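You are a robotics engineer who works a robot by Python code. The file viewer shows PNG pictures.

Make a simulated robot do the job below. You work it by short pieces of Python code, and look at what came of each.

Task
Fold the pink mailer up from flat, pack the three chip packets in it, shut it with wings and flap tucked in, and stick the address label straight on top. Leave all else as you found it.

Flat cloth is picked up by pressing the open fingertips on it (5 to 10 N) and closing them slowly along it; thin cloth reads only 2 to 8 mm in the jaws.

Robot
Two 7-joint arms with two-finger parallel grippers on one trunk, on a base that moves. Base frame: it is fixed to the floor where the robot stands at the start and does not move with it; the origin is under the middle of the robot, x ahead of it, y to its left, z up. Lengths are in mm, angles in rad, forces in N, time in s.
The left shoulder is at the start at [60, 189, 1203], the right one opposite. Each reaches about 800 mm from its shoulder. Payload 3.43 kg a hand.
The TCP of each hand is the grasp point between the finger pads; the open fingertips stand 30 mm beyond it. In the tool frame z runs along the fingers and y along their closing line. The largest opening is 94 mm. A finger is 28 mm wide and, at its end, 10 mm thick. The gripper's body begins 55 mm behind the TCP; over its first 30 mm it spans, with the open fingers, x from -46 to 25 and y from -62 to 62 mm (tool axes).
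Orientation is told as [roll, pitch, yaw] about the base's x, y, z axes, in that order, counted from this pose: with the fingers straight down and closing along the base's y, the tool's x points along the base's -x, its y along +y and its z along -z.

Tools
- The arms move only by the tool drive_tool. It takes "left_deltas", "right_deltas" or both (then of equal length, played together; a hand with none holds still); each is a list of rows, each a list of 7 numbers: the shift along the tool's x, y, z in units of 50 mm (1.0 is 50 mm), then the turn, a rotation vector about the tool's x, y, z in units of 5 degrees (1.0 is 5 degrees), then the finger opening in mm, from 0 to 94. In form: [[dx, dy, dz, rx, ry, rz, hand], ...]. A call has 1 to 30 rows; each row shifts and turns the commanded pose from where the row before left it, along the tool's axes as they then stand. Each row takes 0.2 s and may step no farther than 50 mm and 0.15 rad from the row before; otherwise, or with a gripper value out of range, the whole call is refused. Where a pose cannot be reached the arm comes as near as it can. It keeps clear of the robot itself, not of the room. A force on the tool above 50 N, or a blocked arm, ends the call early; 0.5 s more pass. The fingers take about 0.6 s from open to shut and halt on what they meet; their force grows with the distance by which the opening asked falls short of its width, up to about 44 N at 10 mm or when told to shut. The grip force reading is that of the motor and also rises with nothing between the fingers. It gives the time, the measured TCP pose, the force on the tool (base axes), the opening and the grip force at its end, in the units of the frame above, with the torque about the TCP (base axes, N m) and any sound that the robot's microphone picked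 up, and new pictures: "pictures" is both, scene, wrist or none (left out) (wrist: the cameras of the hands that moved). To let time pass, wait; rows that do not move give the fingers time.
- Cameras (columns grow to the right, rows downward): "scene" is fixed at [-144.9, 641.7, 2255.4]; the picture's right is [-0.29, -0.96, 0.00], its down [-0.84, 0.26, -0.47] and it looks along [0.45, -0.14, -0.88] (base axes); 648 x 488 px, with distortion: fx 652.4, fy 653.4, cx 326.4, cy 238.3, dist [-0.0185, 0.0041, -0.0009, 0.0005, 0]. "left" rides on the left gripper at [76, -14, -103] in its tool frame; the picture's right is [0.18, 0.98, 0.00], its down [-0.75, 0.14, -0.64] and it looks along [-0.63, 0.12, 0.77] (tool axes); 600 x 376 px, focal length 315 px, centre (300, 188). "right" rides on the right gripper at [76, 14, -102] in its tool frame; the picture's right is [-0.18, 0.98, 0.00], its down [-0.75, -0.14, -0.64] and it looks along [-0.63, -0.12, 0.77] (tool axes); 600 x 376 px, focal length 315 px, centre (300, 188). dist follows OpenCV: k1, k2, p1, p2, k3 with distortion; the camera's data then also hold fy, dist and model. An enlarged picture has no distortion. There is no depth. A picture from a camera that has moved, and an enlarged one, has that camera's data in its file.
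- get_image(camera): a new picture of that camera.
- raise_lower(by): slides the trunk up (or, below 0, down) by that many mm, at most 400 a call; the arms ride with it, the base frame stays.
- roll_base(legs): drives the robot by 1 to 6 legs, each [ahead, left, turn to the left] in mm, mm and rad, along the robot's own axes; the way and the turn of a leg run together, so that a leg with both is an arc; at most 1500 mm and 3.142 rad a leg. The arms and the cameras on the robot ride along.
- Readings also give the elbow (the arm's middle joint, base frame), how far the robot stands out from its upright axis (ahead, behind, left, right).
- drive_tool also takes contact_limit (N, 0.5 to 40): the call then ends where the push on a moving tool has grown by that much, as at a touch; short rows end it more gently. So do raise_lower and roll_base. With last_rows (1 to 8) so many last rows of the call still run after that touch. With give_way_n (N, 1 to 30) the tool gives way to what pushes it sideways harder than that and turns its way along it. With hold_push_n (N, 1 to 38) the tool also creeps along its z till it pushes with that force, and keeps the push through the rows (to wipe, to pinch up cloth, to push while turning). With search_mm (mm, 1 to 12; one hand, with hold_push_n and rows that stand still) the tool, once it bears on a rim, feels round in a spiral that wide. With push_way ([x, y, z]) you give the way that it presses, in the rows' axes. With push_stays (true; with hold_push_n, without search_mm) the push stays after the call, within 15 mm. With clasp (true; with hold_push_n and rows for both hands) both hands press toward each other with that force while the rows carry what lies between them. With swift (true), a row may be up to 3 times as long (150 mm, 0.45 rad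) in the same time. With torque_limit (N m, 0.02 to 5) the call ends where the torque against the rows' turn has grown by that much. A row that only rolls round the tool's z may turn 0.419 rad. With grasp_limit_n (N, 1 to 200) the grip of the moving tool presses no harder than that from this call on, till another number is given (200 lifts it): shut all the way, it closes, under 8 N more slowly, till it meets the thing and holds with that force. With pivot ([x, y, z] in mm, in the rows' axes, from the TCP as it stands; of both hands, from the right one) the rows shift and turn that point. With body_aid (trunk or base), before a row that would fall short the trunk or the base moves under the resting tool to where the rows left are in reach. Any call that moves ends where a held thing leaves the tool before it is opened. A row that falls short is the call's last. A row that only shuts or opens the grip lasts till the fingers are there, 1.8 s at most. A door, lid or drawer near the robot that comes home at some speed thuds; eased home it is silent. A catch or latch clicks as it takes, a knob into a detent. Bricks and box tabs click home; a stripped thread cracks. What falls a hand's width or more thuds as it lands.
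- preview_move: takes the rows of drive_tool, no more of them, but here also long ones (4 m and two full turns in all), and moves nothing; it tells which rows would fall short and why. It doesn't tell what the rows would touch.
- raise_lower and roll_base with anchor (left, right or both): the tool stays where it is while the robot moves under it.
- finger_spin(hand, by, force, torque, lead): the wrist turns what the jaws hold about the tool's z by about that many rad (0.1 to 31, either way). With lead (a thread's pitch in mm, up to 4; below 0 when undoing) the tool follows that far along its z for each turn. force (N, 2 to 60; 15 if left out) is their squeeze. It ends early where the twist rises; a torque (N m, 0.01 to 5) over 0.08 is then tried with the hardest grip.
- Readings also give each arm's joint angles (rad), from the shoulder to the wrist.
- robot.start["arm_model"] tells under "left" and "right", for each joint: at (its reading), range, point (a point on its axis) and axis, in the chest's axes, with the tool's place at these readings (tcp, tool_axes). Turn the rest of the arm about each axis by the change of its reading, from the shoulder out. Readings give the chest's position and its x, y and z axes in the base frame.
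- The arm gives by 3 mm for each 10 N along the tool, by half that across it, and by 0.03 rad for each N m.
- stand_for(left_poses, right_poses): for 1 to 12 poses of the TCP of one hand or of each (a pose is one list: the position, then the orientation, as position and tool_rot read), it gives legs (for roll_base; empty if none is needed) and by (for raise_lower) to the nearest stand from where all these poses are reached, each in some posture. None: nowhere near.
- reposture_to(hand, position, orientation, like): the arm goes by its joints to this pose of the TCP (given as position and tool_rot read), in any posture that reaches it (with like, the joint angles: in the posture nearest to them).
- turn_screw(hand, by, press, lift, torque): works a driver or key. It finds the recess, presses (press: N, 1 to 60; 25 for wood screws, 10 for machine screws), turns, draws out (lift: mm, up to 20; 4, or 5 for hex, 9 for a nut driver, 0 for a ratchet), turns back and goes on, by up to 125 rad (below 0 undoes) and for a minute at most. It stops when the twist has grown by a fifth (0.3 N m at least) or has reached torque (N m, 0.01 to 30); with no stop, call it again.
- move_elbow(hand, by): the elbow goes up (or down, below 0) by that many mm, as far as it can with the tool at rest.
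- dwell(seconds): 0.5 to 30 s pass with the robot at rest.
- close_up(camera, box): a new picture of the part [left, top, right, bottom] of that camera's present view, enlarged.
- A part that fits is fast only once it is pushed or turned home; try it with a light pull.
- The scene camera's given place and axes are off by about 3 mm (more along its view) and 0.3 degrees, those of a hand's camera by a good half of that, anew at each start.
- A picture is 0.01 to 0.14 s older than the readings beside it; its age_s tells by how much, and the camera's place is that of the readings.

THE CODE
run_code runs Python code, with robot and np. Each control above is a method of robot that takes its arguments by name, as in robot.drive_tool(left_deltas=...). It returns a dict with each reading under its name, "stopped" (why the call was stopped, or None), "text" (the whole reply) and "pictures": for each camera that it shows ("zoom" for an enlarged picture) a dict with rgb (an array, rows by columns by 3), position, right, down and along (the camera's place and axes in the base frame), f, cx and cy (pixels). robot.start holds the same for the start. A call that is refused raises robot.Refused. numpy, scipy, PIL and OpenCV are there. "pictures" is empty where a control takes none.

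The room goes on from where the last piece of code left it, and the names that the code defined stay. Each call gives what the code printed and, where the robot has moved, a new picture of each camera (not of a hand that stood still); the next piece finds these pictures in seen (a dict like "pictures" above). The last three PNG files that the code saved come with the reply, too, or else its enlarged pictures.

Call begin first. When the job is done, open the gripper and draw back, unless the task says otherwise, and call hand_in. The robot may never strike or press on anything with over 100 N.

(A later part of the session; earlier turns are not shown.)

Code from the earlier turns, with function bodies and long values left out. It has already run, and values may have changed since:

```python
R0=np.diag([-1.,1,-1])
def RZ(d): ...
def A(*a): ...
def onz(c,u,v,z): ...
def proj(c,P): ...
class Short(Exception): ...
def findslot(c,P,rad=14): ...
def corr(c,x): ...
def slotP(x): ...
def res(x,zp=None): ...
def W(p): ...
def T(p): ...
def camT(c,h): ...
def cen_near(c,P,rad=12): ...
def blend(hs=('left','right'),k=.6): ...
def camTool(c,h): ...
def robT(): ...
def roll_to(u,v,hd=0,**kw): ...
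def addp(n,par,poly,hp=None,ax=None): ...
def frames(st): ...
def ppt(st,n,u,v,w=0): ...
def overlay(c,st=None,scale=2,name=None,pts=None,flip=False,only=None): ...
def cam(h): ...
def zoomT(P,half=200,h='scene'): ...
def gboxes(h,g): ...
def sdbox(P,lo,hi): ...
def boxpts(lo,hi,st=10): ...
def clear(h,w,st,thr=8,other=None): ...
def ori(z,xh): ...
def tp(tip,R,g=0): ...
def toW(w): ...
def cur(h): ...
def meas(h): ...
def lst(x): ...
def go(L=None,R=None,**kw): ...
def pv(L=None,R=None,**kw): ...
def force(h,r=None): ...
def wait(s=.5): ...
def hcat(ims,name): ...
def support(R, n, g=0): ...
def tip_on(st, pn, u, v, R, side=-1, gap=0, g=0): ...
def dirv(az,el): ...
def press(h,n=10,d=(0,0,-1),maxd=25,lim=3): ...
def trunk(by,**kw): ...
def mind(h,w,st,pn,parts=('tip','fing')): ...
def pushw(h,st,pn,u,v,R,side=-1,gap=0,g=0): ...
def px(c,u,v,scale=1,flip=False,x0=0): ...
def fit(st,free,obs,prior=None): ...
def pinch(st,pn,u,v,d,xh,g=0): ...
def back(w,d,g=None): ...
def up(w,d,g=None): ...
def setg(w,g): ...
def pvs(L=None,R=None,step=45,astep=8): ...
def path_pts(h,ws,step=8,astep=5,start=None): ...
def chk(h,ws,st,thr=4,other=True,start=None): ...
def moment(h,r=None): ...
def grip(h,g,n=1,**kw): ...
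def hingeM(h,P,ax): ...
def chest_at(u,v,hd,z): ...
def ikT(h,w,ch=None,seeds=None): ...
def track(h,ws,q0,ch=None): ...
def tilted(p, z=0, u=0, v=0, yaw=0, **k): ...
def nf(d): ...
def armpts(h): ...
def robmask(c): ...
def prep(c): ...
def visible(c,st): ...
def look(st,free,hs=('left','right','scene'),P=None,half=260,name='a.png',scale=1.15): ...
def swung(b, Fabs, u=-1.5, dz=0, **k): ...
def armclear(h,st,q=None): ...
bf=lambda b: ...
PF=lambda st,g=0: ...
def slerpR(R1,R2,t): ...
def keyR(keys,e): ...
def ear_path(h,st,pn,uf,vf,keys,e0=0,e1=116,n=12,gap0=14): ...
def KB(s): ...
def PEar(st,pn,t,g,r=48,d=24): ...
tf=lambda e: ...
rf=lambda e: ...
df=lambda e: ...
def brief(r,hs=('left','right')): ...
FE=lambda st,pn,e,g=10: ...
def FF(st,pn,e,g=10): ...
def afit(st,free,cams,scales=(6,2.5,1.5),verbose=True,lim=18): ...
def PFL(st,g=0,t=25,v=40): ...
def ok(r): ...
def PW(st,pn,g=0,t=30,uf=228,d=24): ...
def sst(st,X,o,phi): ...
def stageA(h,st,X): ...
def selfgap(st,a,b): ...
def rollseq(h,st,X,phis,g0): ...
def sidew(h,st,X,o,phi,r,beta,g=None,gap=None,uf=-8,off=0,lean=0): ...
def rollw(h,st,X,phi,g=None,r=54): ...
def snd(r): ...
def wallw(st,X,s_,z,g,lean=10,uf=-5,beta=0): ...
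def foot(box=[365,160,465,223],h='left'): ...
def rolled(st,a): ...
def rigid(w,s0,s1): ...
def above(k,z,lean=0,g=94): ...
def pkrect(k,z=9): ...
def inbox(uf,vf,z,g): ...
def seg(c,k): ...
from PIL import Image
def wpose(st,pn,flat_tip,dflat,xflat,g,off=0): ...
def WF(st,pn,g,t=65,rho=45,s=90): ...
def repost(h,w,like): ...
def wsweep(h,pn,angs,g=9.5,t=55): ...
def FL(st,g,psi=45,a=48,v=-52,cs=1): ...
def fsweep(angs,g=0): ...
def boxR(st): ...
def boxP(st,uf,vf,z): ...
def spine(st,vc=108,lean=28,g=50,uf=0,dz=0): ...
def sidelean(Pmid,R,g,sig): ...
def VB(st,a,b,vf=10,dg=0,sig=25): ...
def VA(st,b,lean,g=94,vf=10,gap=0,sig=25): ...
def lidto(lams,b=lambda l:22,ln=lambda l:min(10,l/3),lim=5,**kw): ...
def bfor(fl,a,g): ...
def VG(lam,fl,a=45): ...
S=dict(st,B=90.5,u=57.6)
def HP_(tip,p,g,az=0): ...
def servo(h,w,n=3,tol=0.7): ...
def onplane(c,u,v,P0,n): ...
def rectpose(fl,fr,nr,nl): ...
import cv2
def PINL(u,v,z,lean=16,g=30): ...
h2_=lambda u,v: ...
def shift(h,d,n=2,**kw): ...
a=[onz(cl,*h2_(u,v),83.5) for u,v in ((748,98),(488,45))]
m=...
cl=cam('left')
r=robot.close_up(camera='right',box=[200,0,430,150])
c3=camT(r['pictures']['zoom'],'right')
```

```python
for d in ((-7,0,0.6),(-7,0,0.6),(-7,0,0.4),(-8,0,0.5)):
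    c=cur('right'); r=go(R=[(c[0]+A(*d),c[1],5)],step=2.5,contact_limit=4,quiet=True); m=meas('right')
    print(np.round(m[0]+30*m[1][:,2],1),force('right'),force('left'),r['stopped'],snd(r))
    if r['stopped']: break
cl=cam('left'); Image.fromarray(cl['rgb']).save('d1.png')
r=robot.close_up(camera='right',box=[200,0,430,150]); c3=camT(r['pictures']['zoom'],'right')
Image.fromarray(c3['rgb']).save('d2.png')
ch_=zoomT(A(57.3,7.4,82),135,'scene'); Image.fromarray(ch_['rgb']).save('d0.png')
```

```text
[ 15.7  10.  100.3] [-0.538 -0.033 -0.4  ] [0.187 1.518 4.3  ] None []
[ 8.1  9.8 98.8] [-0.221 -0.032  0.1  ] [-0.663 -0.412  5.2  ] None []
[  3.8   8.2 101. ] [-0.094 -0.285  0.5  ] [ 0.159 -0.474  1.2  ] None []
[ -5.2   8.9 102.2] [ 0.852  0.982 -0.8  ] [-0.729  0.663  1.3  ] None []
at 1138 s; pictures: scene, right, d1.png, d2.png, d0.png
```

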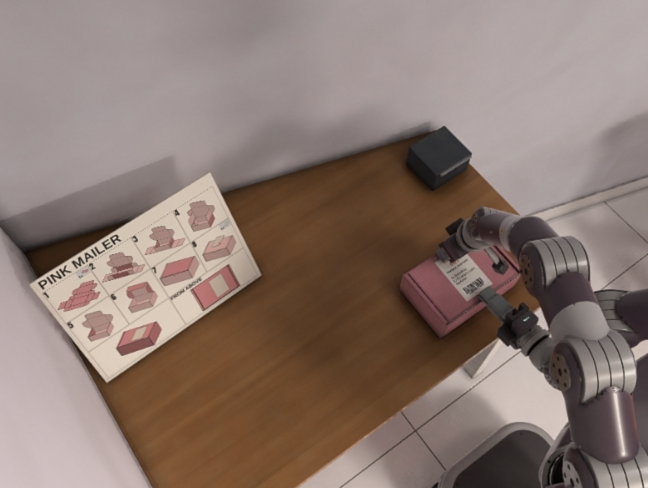

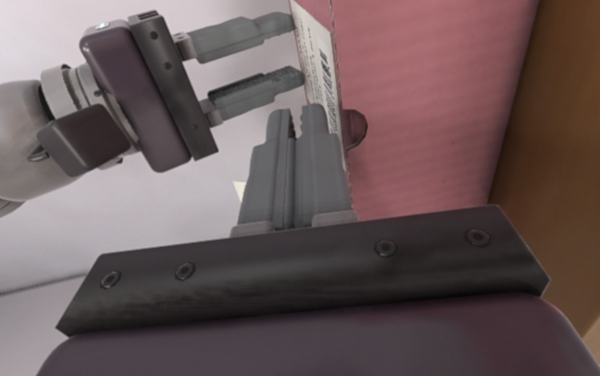

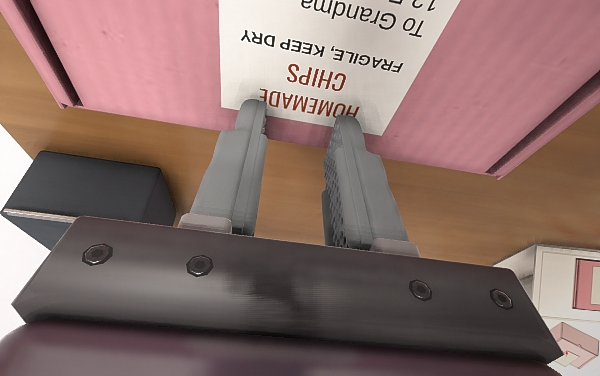

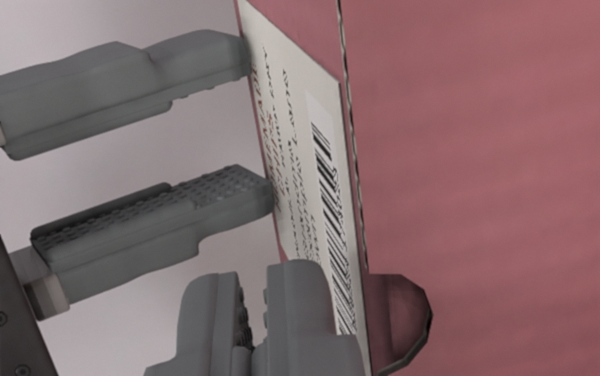

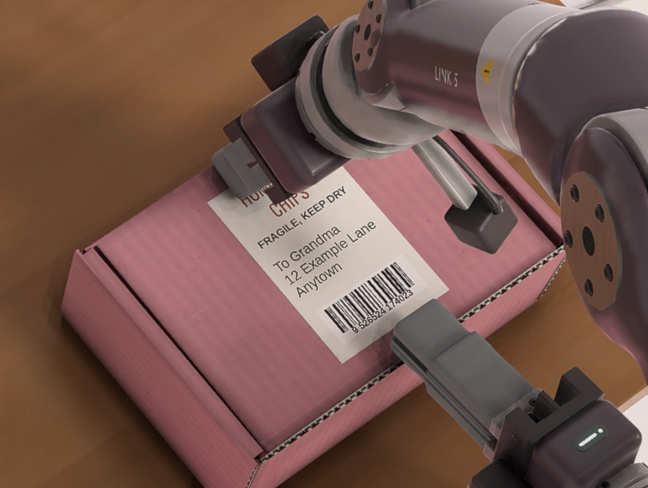

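```python
def pushdown(h,n,maxi=8,hold=1.5):
    for i in range(maxi):
        F=force(h)
        if F[2]>=n-1: break
        r=shift(h,(0,0,-min(1.6,max(0.6,(n-F[2])*0.3))),n=2,quiet=True)
    r=wait(hold); m=meas(h)
    print('  pressed',np.round(m[0]+30*m[1][:,2],1),force(h),snd(r) if isinstance(r,dict) else '')
pushdown('left',10)
Rw=[HP_((-25,5,125),12,20),HP_((0,-120,170),20,40),tp((10,-230,190),ori(dirv(0,40),(-0.3,-0.5,-0.3)),50),tp((0,-250,200),ori(dirv(0,55),(-1,0,0)),50)]
print(pvs(R=Rw),chk('right',Rw,S,thr=3))
r=shift('left',(0,0,4),quiet=True); r=go(L=[PINL(100,5.5,150,14)],step=12)
```

```text
pressed [121.1   4.8  86.4] [-1.786  1.129 10.63 ] []
ok {'tip-:OTHER_cam': (-1.0, 10)}
t=1143.1 stop=None
  left: tip=[113.9   4.7 151.7] err=[ 0.1 -0.8 -1.7] 0.5deg F=[0.4 0.3 0.9] w=30.1 q=[-0.43  0.93  0.28  1.18 -0.21  0.52  0.61]
at 1143 s; pictures: scene, left
```

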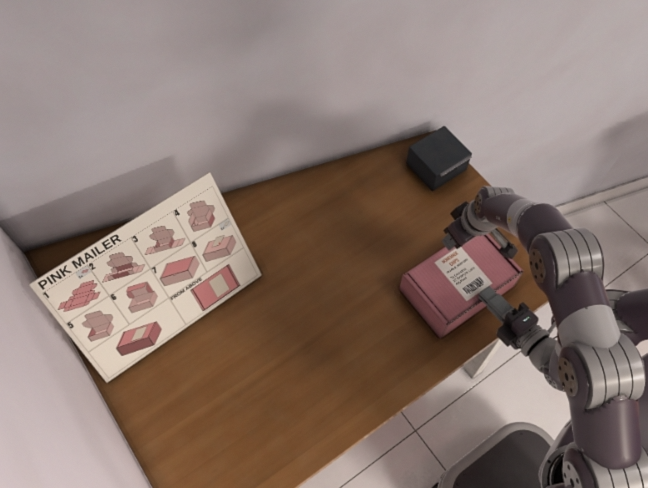

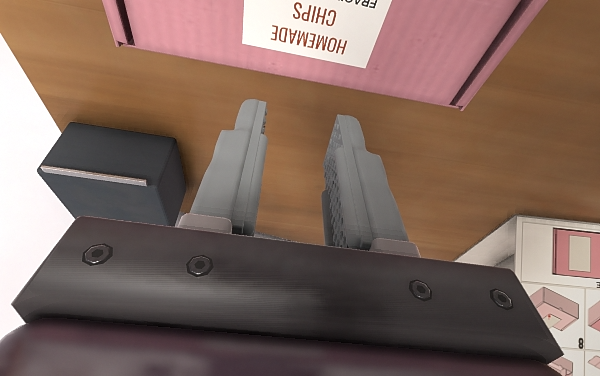

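```python
Rw=[HP_((-25,0,118),10,8),HP_((-15,-140,140),16,30),tp((0,-230,180),ori(dirv(0,40),(-0.3,-0.5,-0.3)),50),tp((0,-250,200),ori(dirv(0,55),(-1,0,0)),50)]
s_=pvs(R=Rw); c_=chk('right',Rw,S,thr=3); print(s_,c_); assert s_=='ok' and not c_
r=go(R=Rw[:1],step=8,contact_limit=4); ok(r)
r=go(R=Rw[1:],step=22,astep=5); ok(r); blend(('right',))
def PV(u,v,z,g): return tp(A(u,v,z),RZ(S['yaw'])@R0,g)
print(pvs(L=[PV(102,5.5,110,30),PV(102,5.5,82,30),PV(18,5.5,80,30)]))
print(chk('left',[PV(102,5.5,110,30),PV(18,5.5,100,54)],S,thr=10))
```

```text
ok {}
t=1144.6 stop=None
  right: tip=[-24.5   0.9 116.8] err=[ 0.4  1.1 -1.3] 0.6deg F=[-0.5 -0.3 -0.4] w=7.9 q=[-0.87  0.89  1.21  1.26  0.86 -1.55 -1.4 ]
t=1151.2 stop=None
  right: tip=[  -1.4 -249.3  200.1] err=[-1.4  0.8  0. ] 0.4deg F=[-0.4 -0.1  0.2] w=50.0 q=[ 0.31  0.29  0.67  2.02 -0.4  -0.46  0.11]
ok
{}
at 1151 s; pictures: scene, right
```

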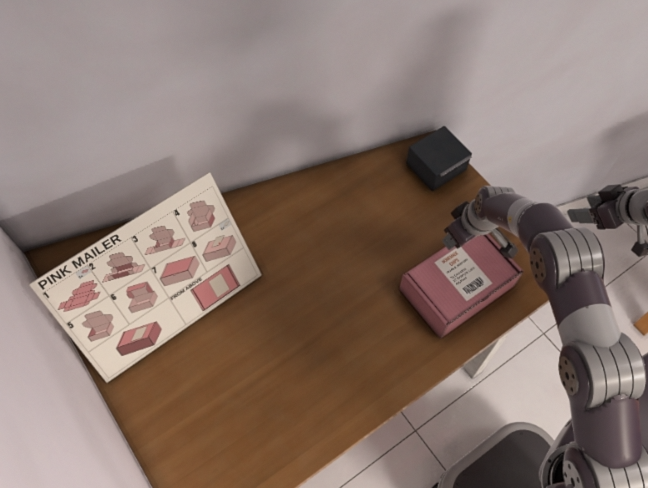

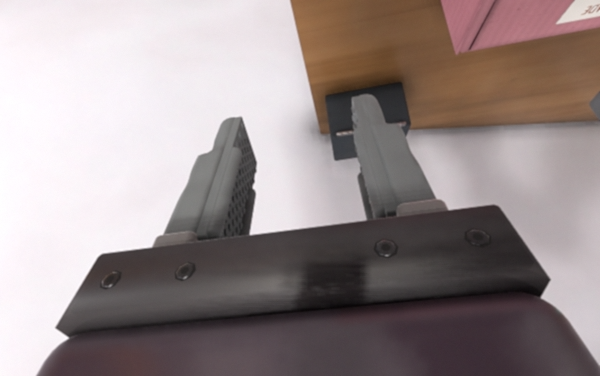

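```python
def dab(u,g,n=10,v=5.5):
    r=go(L=[PV(u,v,91,g)],step=12,quiet=True); ok(r); blend(('left',))
    r=go(L=[PV(u,v,91,g),PV(u,v,76,g)],step=2.5,contact_limit=4,quiet=True)
    assert r['stopped'], 'no touch'
    pushdown('left',n,hold=1.2)
    c=cur('left'); r=go(L=[(A(c[0][0],c[0][1],121),c[1],c[2])],step=6,quiet=True)
r=go(L=[PV(75,5.5,115,0)],step=15,astep=4); ok(r)
for u in (60,103,82,39,18): dab(u,0)
ch_=zoomT(A(57.3,7.4,82),135,'scene'); Image.fromarray(ch_['rgb']).save('d0.png')
```

```text
t=1153.1 stop=None
  left: tip=[ 75.5   5.  114.6] err=[ 0.4 -0.5 -0.4] 0.3deg F=[-0.1  0.4  0.3] w=0.1 q=[-0.42  1.08  0.23  1.08 -0.    0.75  0.42]
t=1155.8 stop=stopped in row 6 (left hand): the force on the tool changed by as much as was asked; the commanded pose now lies on the row's line, as far along as the tool got
  left: tip=[60.9  5.1 82.6] err=[ 0.8 -0.4  6.6] 0.3deg F=[-0.  -0.7  0.7] w=0.1 q=[-0.43  1.1   0.27  1.1  -0.    0.66  0.43]
  pressed [60.9  5.  82.3] [-0.918  0.662  9.15 ] []
t=1162.6 stop=stopped in row 6 (left hand): the force on the tool changed by as much as was asked; the commanded pose now lies on the row's line, as far along as the tool got
  left: tip=[102.    5.5  83.8] err=[-1.  -0.   7.8] 0.2deg F=[-0.5  0.1 -0.1] w=0.1 q=[-0.39  1.27  0.15  0.88 -0.    0.84  0.39]
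  pressed [103.9   4.5  84. ] [-1.89  -0.522 10.52 ] []
t=1169.4 stop=stopped in row 7 (left hand): the force on the tool changed by as much as was asked; the commanded pose now lies on the row's line, as far along as the tool got
  left: tip=[82.   5.4 82.7] err=[ 0.1 -0.2  6.7] 0.2deg F=[-0.8 -0.2  0.5] w=0.1 q=[-0.41  1.18  0.22  0.98 -0.    0.76  0.41]
  pressed [81.9  5.5 82.2] [-1.858  0.847 10.98 ] []
t=1176.6 stop=stopped in row 7 (left hand): the force on the tool changed by as much as was asked; the commanded pose now lies on the row's line, as far along as the tool got
  left: tip=[40.7  5.1 81.6] err=[ 1.6 -0.3  5.6] 0.3deg F=[-0.3 -0.4  0.3] w=0.1 q=[-0.44  1.03  0.33  1.18  0.    0.6   0.44]
  pressed [40.4  5.2 81.2] [-0.43  -0.121 10.79 ] []
t=1183.7 stop=stopped in row 7 (left hand): the force on the tool changed by as much as was asked; the commanded pose now lies on the row's line, as far along as the tool got
  left: tip=[16.7  6.6 81.9] err=[-1.1  1.1  5.9] 0.4deg F=[ 0.2 -0.3  1. ] w=0.1 q=[-0.46  0.97  0.37  1.26  0.    0.55  0.46]
  pressed [17.2  6.5 81.5] [-1.882  2.077 10.41 ] []
at 1187 s; pictures: scene, left, d0.png
```

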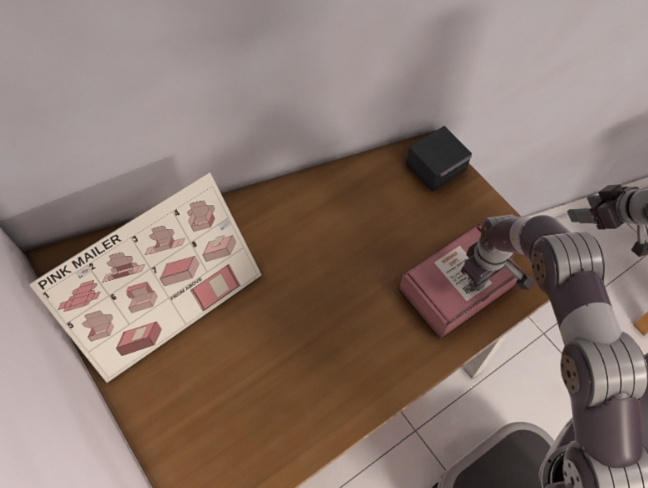

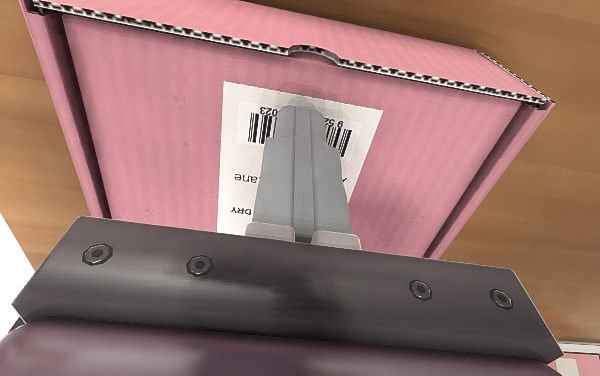

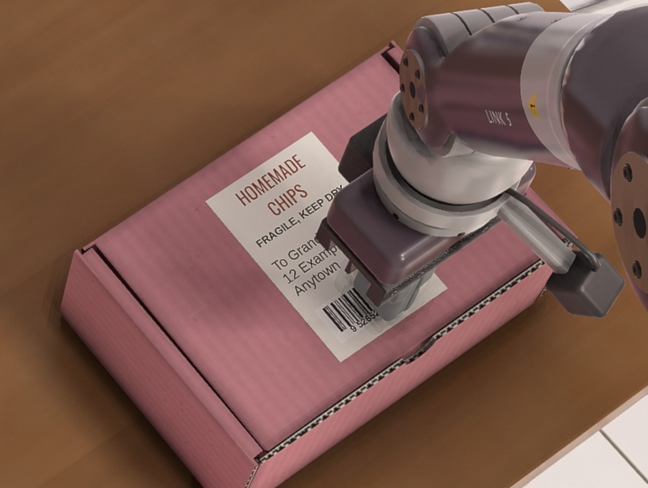

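```python
import io,contextlib
for g_,us in ((26,(18,46,75,103)),(53,(103,75,46,18))):
    for u in us:
        buf=io.StringIO()
        with contextlib.redirect_stdout(buf): dab(u,g_,n=13)
        print(g_,buf.getvalue().strip().splitlines()[-1])
r=go(L=[PV(50,5.5,125,53)],step=12)
ch_=zoomT(A(57.3,7.4,82),135,'scene'); Image.fromarray(ch_['rgb']).save('d0.png')
```

```text
26   pressed [19.2  4.4 80.8] [-2.123  0.745 11.89 ] []
26   pressed [47.2  4.9 81.1] [-1.7    2.438 11.88 ] []
26   pressed [77.2  5.1 81.9] [-1.331  1.42  11.25 ] []
26   pressed [103.9   5.   83. ] [-1.353  1.354 12.79 ] []
53   pressed [104.8   6.7  82.4] [-1.12   1.804 14.35 ] []
53   pressed [75.9  6.  83.6] [-0.904  2.838 13.1  ] []
53   pressed [49.3  5.8 82.1] [-0.861  0.39  12.95 ] []
53   pressed [19.6  4.7 81. ] [-0.775  0.172 13.04 ] []
t=1245.1 stop=None
  left: tip=[ 50.    8.  125.2] err=[0.  2.4 0.2] 0.2deg F=[-0.6  0.8  0.3] w=52.9 q=[-0.43  0.94  0.32  1.18  0.    0.69  0.43]
at 1245 s; pictures: scene, left, d0.png
```

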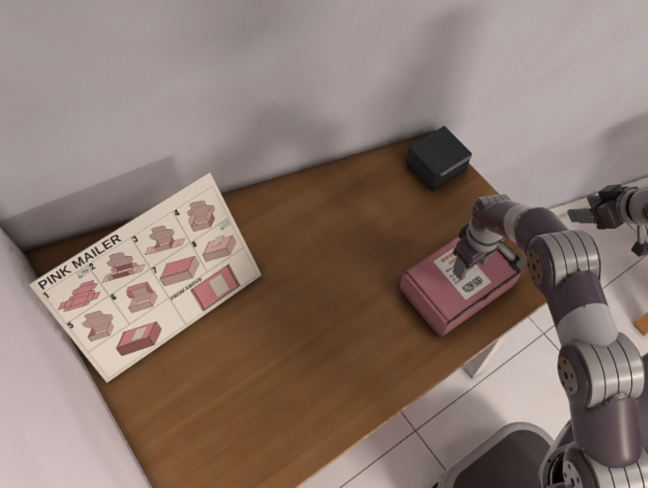

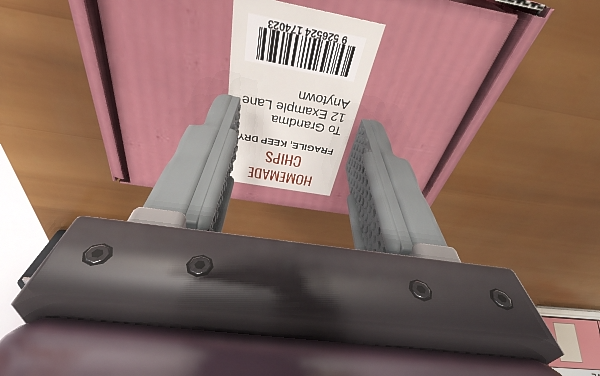

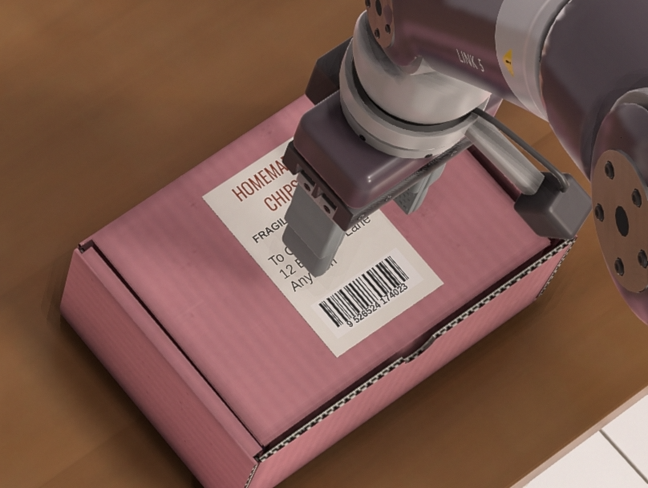

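```python
def labelpix():
    c=cam('left'); return c
r=go(L=[PV(60,43,110,34)],step=12,quiet=True); blend(('left',))
ca_=cam('left')
r=go(L=[PV(60,43,91,34)],step=12,quiet=True)
r=go(L=[PV(60,43,76,34)],step=2.5,contact_limit=4,quiet=True); assert r['stopped']
pushdown('left',5,hold=0.5)
cb_=cam('left')
r=grip('left',26,3); print(force('left'),r['left_width'],r['left_grip_force'])
cc_=cam('left')
c=cur('left'); r=go(L=[(A(c[0][0],c[0][1],140),c[1],c[2])],step=6,quiet=True)
hcat([cb_['rgb'],cc_['rgb']],'d1.png')
ch2=zoomT(A(57.3,7.4,82),135,'scene'); hcat([ch_['rgb'],ch2['rgb']],'d0.png')
```

```text
t=1248.7 stop=stopped in row 6 (left hand): the force on the tool changed by as much as was asked; the commanded pose now lies on the row's line, as far along as the tool got
  left: tip=[59.8 43.3 82.5] err=[-0.1  0.4  6.5] 0.3deg F=[-1.1 -0.1  0.6] w=34.2 q=[-0.35  1.03  0.34  1.14  0.01  0.63  0.35]
  pressed [59.8 43.3 82.3] [-1.301  0.873  4.52 ] []
t=1250.7 stop=None
  left: tip=[60.1 43.1 82.2] err=[ 0.2 -0.2  1. ] 0.3deg F=[-0.7  1.   4.9] w=25.9 q=[-0.35  1.03  0.34  1.14  0.01  0.62  0.34]
[-0.717  1.017  4.91 ] 25.9 0.1
Traceback (most recent call last):
  File "code184", line 12, in <module>
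    hcat([cb_['rgb'],cc_['rgb']],'d1.png')
    ~~~~^^^^^^^^^^^^^^^^^^^^^^^^^^^^^^^^^^
  File "code20", line 113, in hcat
    H=max(i.size[1] for i in ims);I=Image.new('RGB',(sum(i.size[0] for i in ims),H));x=0
  File "code20", line 113, in <genexpr>
    H=max(i.size[1] for i in ims);I=Image.new('RGB',(sum(i.size[0] for i in ims),H));x=0
          ~~~~~~^^^
TypeError: 'int' object is not subscriptable
at 1252 s; pictures: scene, left
```

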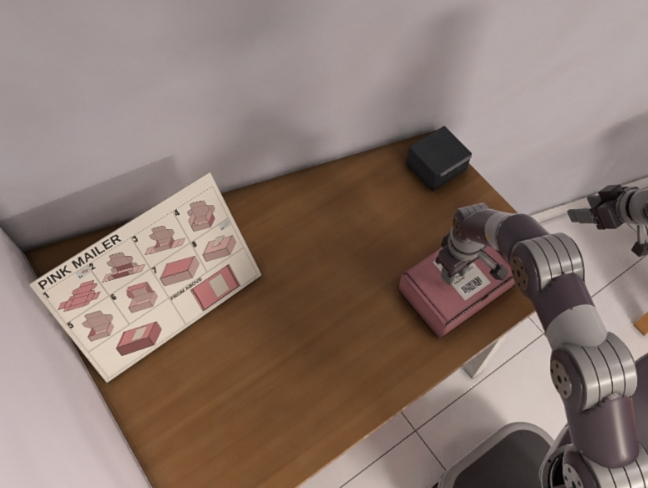

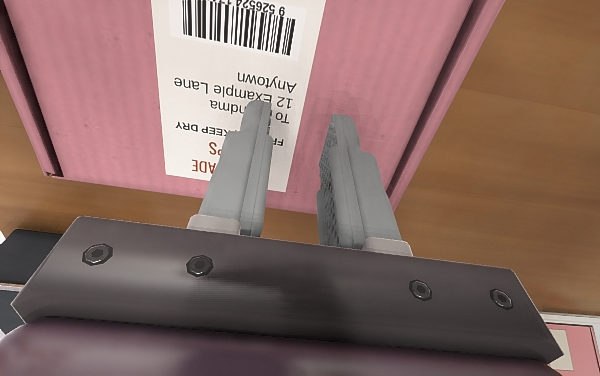

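```python
Image.fromarray(np.vstack([cb_['rgb'][:240],cc_['rgb'][:240]])).resize((1200,960),Image.LANCZOS).save('d1.png')
ch2=zoomT(A(57.3,7.4,82),135,'scene'); Image.fromarray(np.hstack([ch_['rgb'],ch2['rgb']])).save('d0.png')
```

```text
at 1252 s; pictures: d1.png, d0.png
```

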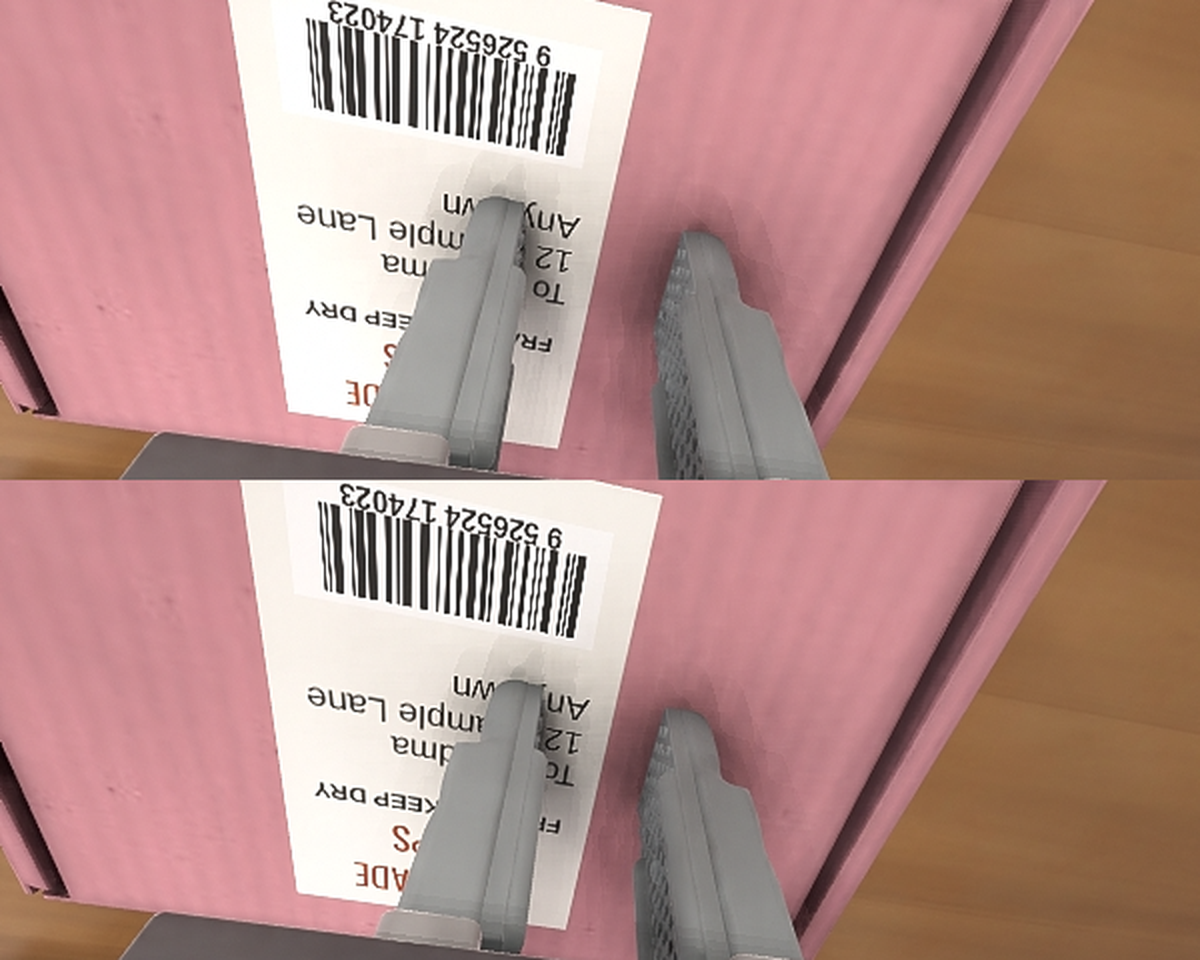

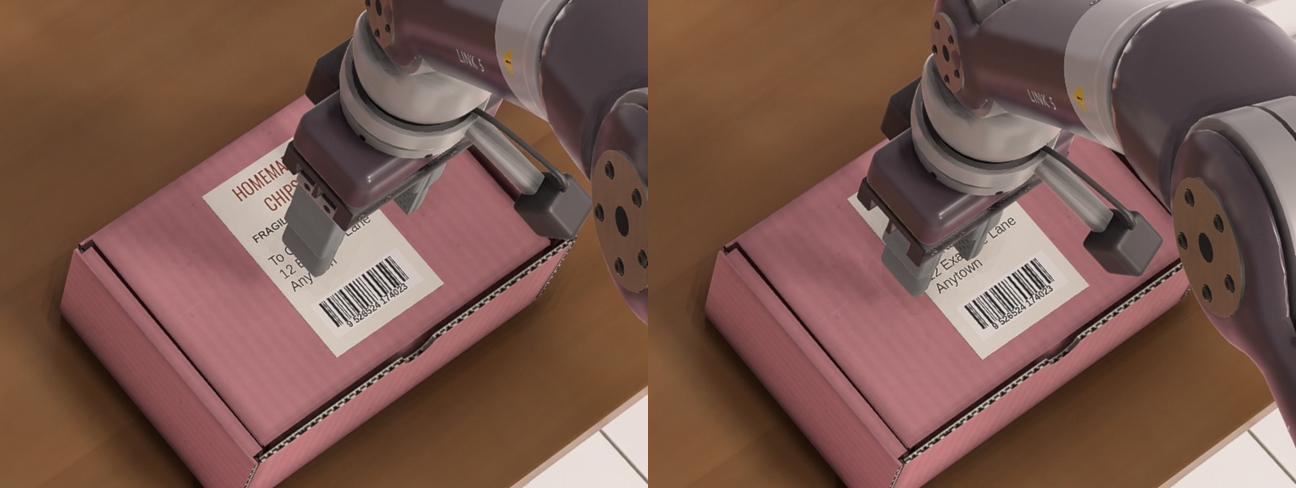

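```python
r=go(L=[PV(45,7.5,110,26)],step=12,quiet=True); blend(('left',))
r=go(L=[PV(45,7.5,91,26)],step=12,quiet=True)
r=go(L=[PV(45,7.5,76,26)],step=2.5,contact_limit=4,quiet=True); assert r['stopped']
pushdown('left',9,hold=0.5)
ims=[cam('left')['rgb'][:150]]
for i in range(7):
    r=shift('left',(-1,0,0),n=3,quiet=True); F=force('left'); m=meas('left'); print(i,F,np.round(m[0]+30*m[1][:,2],1))
    if F[0]>2.8: break
ims.append(cam('left')['rgb'][:150])
wait(15)
c=cur('left'); r=go(L=[(A(c[0][0],c[0][1],c[0][2]+5),c[1],c[2])],step=2,quiet=True)
r=go(L=[PV(20,7.5,110,60)],step=8); wait(2)
ims.append(cam('left')['rgb'][:150])
Image.fromarray(np.vstack(ims)).resize((1200,900),Image.LANCZOS).save('d1.png')
```

```text
t=1255.8 stop=stopped in row 6 (left hand): the force on the tool changed by as much as was asked; the commanded pose now lies on the row's line, as far along as the tool got
  left: tip=[44.6  6.8 82.4] err=[-0.4 -0.5  6.4] 0.5deg F=[-0.2 -0.8  1. ] w=26.0 q=[-0.44  1.03  0.35  1.14  0.01  0.62  0.42]
  pressed [44.4  6.9 81.7] [-1.29   1.512 10.05 ] []
0 [0.439 1.835 9.69 ] [44.3  6.8 81.7]
1 [0.478 1.411 8.91 ] [43.4  5.8 80.9]
2 [1.01  1.077 8.97 ] [42.9  6.4 82.1]
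3 [1.943 2.843 9.13 ] [42.4  6.9 82. ]
4 [2.962 2.042 9.09 ] [40.4  6.7 81.7]
t=1278.5 stop=None
  left: tip=[ 20.1   7.8 109.2] err=[ 0.3  0.3 -0.8] 0.3deg F=[-0.  -0.1 -0.7] w=60.1 q=[-0.46  0.89  0.39  1.27  0.    0.59  0.46]
at 1280 s; pictures: scene, left, d1.png
```

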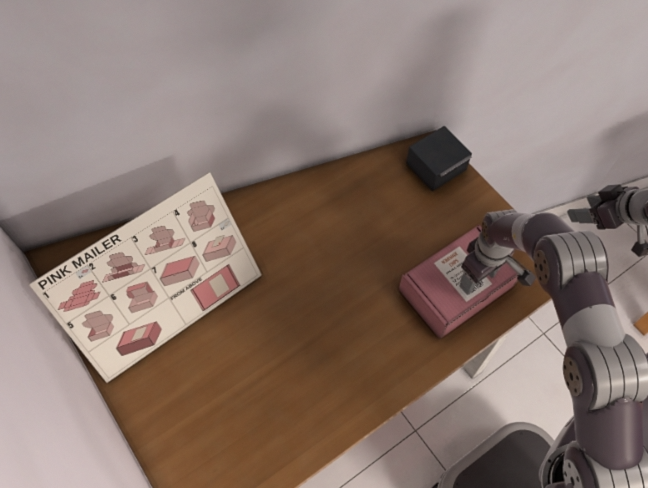

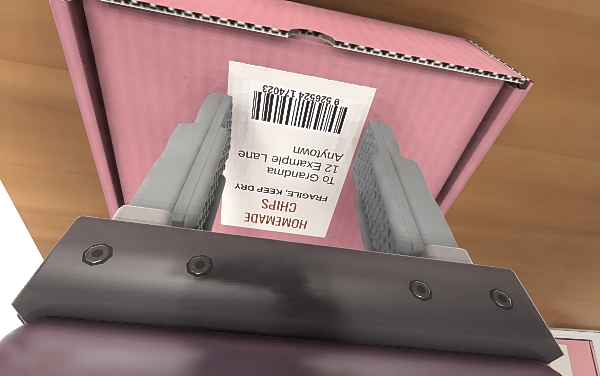

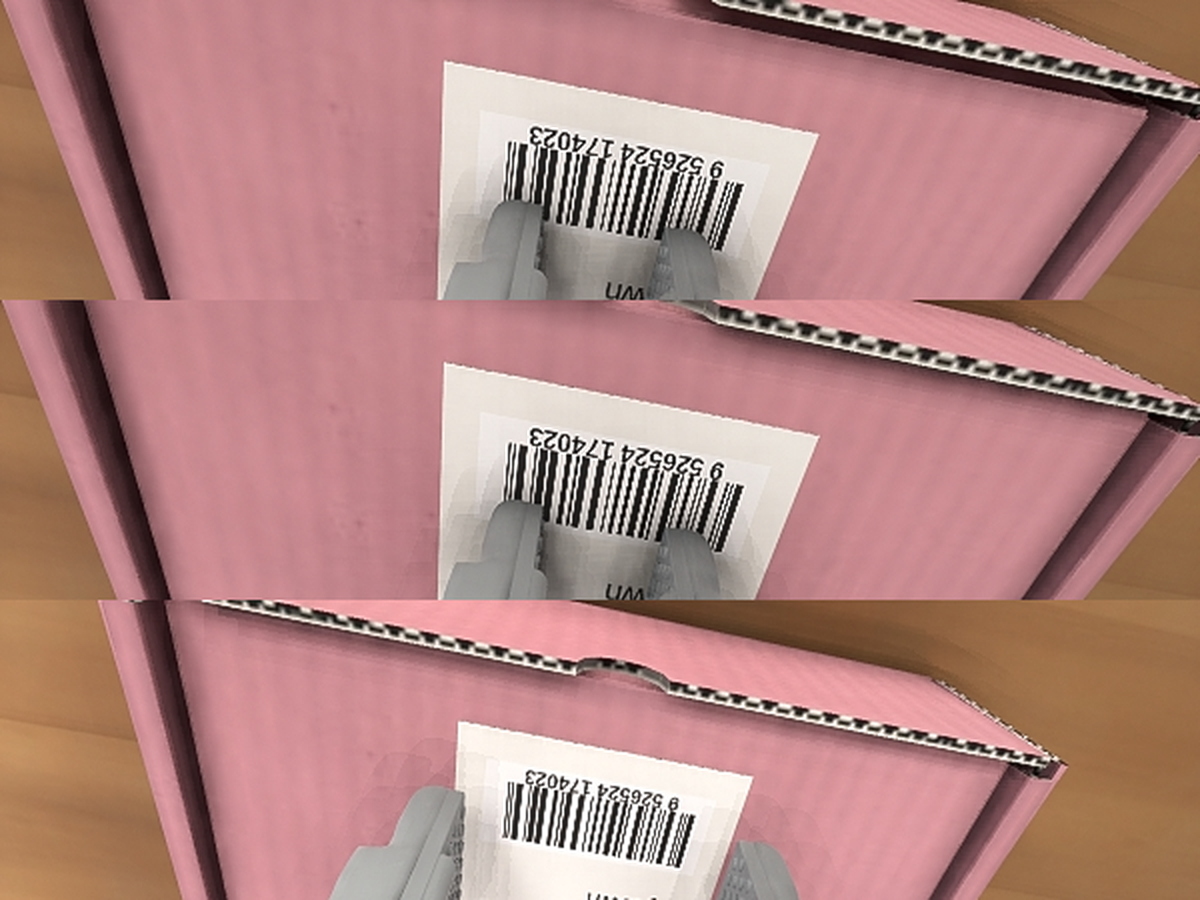

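```python
Lw=[PV(10,20,190,80),PV(-30,290,220,90)]
print(pvs(L=Lw))
r=go(L=Lw,R=[setg(cur('right'),90)]*2,step=25); ok(r)
wait(30)
cf=zoomT(A(57.3,7.4,82),140,'scene'); Image.fromarray(cf['rgb']).resize((1296,976),Image.LANCZOS).save('d1.png')
# label corners from its white outline
im=cf['rgb'].astype(int); msk=((im[...,1]>140)&(abs(im[...,0]-im[...,1])<28)).astype(np.uint8)
n_,lab,stt,cen=cv2.connectedComponentsWithStats(msk); p0=proj(cf,A(60,7,82))[0]
k=min(range(1,n_),key=lambda i:np.linalg.norm(cen[i]-p0)+(1e4 if stt[i,4]<3000 else 0))
cnt=max(cv2.findContours((lab==k).astype(np.uint8),cv2.RETR_EXTERNAL,cv2.CHAIN_APPROX_NONE)[0],key=len)[:,0]
Pw=np.array([onz(cf,u,v,82.0)[:2] for u,v in cnt],np.float32); print('label rect',cv2.minAreaRect(Pw))
st,*_=afit(dict(S),['u','v','yaw','lid','F','B'],[cf]),
print({k:st[k] for k in ('u','v','yaw','lid','F','B')} if isinstance(st,dict) else st)
```

```text
ok
t=1284.4 stop=None
  left: tip=[-32.1 288.7 219.8] err=[-2.  -1.2 -0.2] 0.2deg F=[-0.6  0.4  0. ] w=89.9 q=[ 0.2   0.36  0.48  1.74 -0.    0.56 -0.2 ]
  right: tip=[  -1.  -248.7  199.7] err=[-0.2  0.9 -0.3] 0.2deg F=[ 0.3  0.2 -0.7] w=90.1 q=[ 0.31  0.29  0.66  2.02 -0.41 -0.46  0.12]
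label rect ((63.9196891784668, 7.824161529541016), (77.05117797851562, 102.39000701904297), 89.62947845458984)
{'u': 57.7, 'v': 9.2, 'yaw': -0.4, 'lid': 89.6, 'F': 88.9, 'B': 90.0} inl 1.0 271
{'u': 57.7, 'v': 9.2, 'yaw': -0.4, 'lid': 89.6, 'F': 88.9, 'B': 90.0}
at 1314 s; pictures: scene, right, left, d1.png
```

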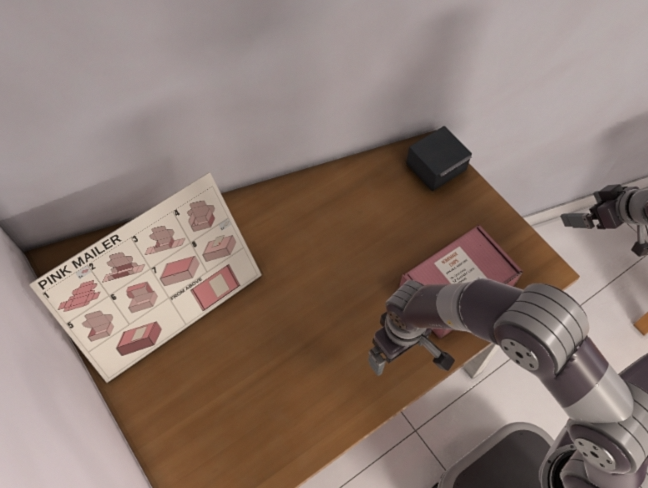

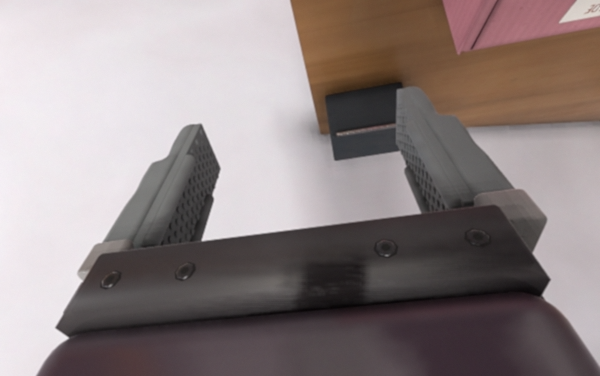

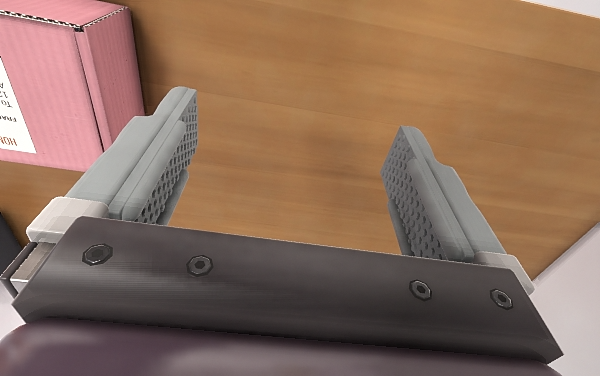

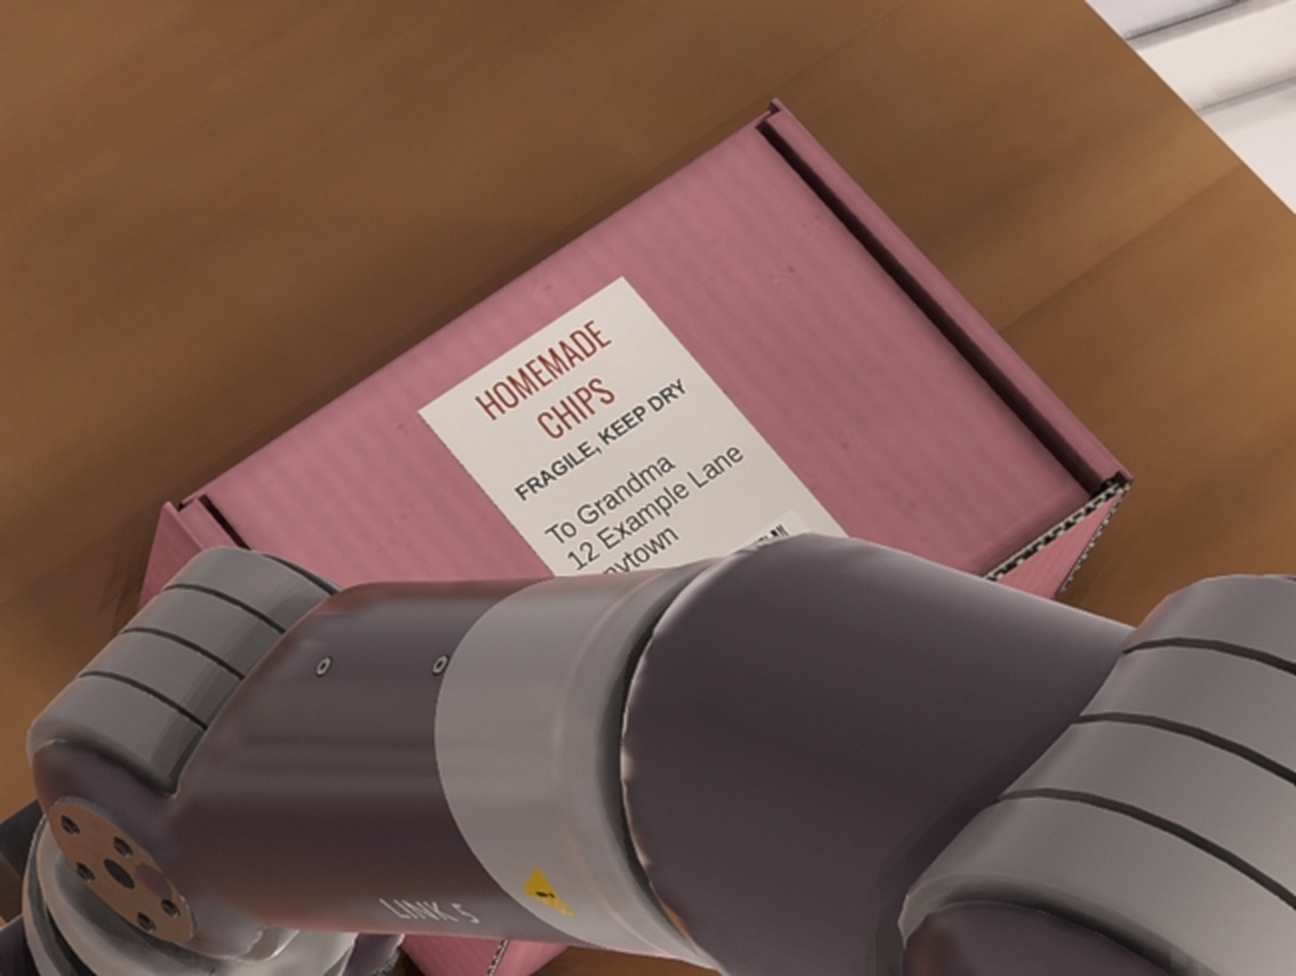

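```python
Lw=[PV(-70,430,230,90)]
print(pvs(L=Lw))
r=go(L=Lw,step=25); ok(r)
wait(20)
cf=zoomT(A(57.3,7.4,70),150,'scene'); Image.fromarray(cf['rgb']).resize((1296,976),Image.LANCZOS).save('d1.png')
im=cf['rgb'].astype(int); msk=((im[...,1]>140)&(abs(im[...,0]-im[...,1])<28)).astype(np.uint8)
n_,lab,stt,cen=cv2.connectedComponentsWithStats(msk); p0=proj(cf,A(60,7,82))[0]
k=min(range(1,n_),key=lambda i:np.linalg.norm(cen[i]-p0)+(1e4 if stt[i,4]<3000 else 0))
cnt=max(cv2.findContours((lab==k).astype(np.uint8),cv2.RETR_EXTERNAL,cv2.CHAIN_APPROX_NONE)[0],key=len)[:,0]
Pw=np.array([onz(cf,u,v,82.0)[:2] for u,v in cnt],np.float32); print('label rect',cv2.minAreaRect(Pw))
st=afit(dict(S),['u','v','yaw','lid','F','B'],[cf])
now=robot.get_image(camera='scene')['pictures']['scene']['rgb']
Image.fromarray(np.hstack([robot.start['pictures']['scene']['rgb'],now])).save('d0.png')
```

```text
ok
t=1316.2 stop=None
  left: tip=[-69.5 428.2 232.4] err=[ 0.6 -1.7  2.4] 0.2deg F=[-0.4 -1.3 -0.2] w=89.9 q=[ 0.58  0.39  0.45  1.67 -0.    0.63 -0.58]
label rect ((57.847049713134766, 8.387199401855469), (75.80352783203125, 115.53756713867188), 88.64566040039062)
{'u': 57.3, 'v': 8.9, 'yaw': -0.2, 'lid': 90.5, 'F': 89.0, 'B': 89.9} inl 0.99 704
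at 1336 s; pictures: scene, left, d1.png, d0.png
```

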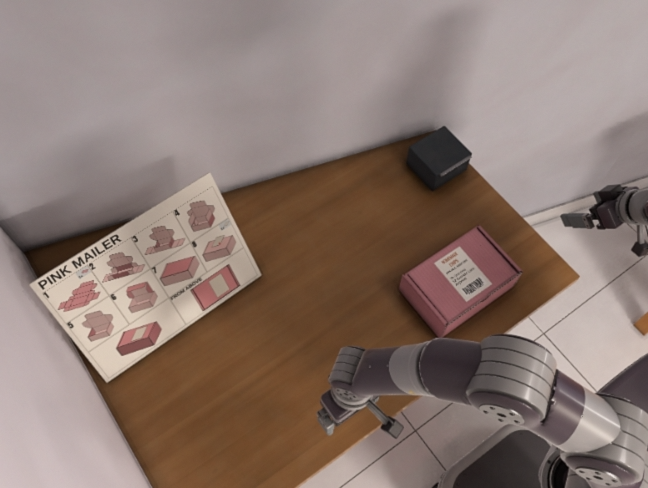

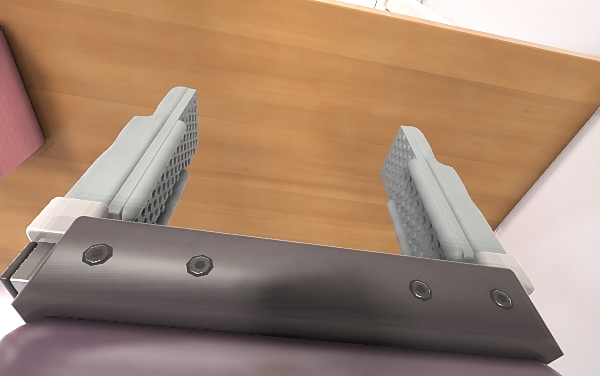

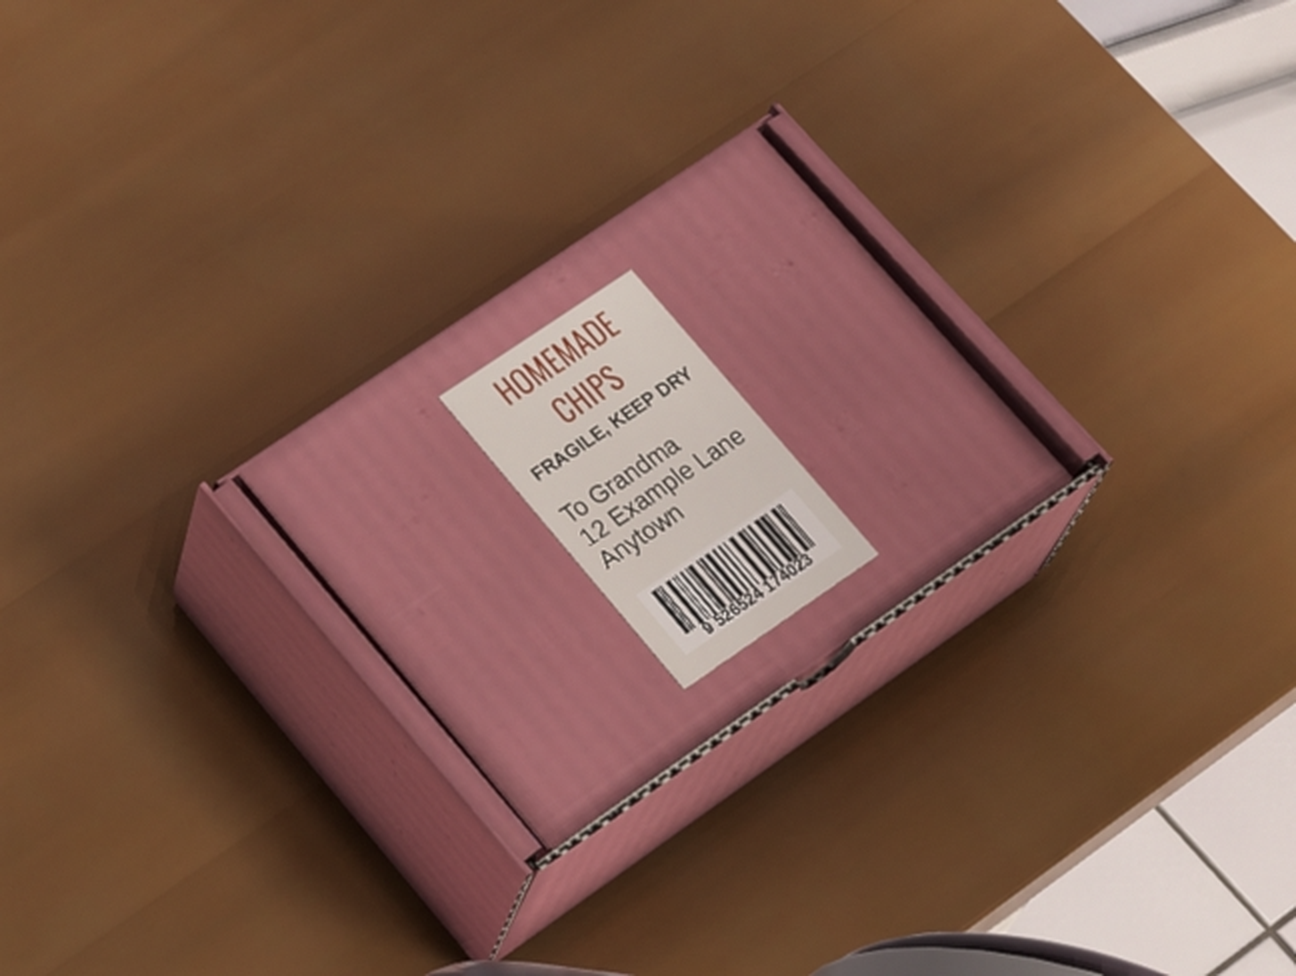

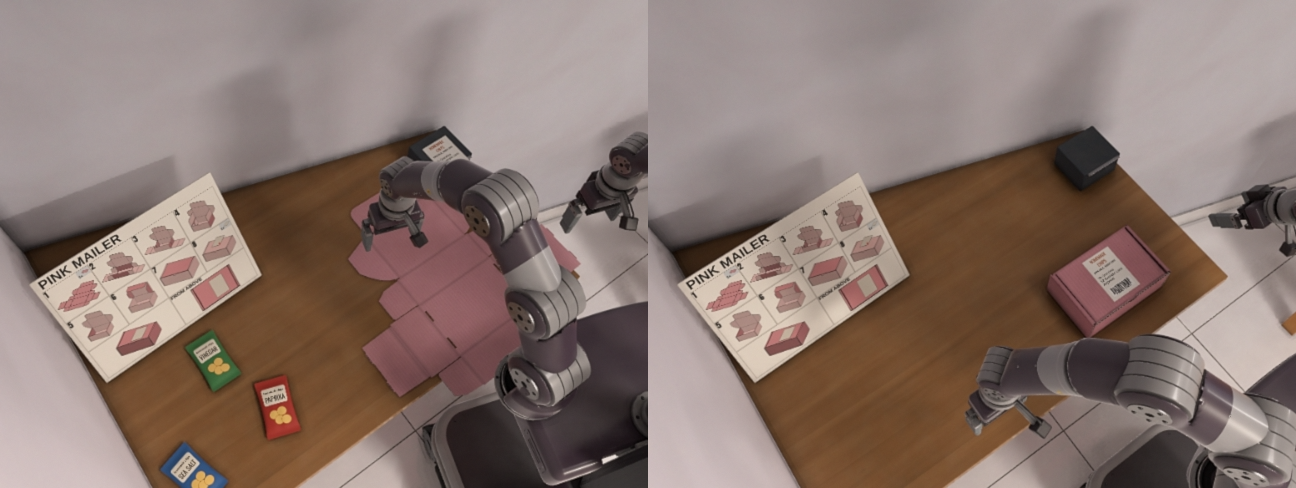

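Request:
hand_in()

```text
Handed in.
```

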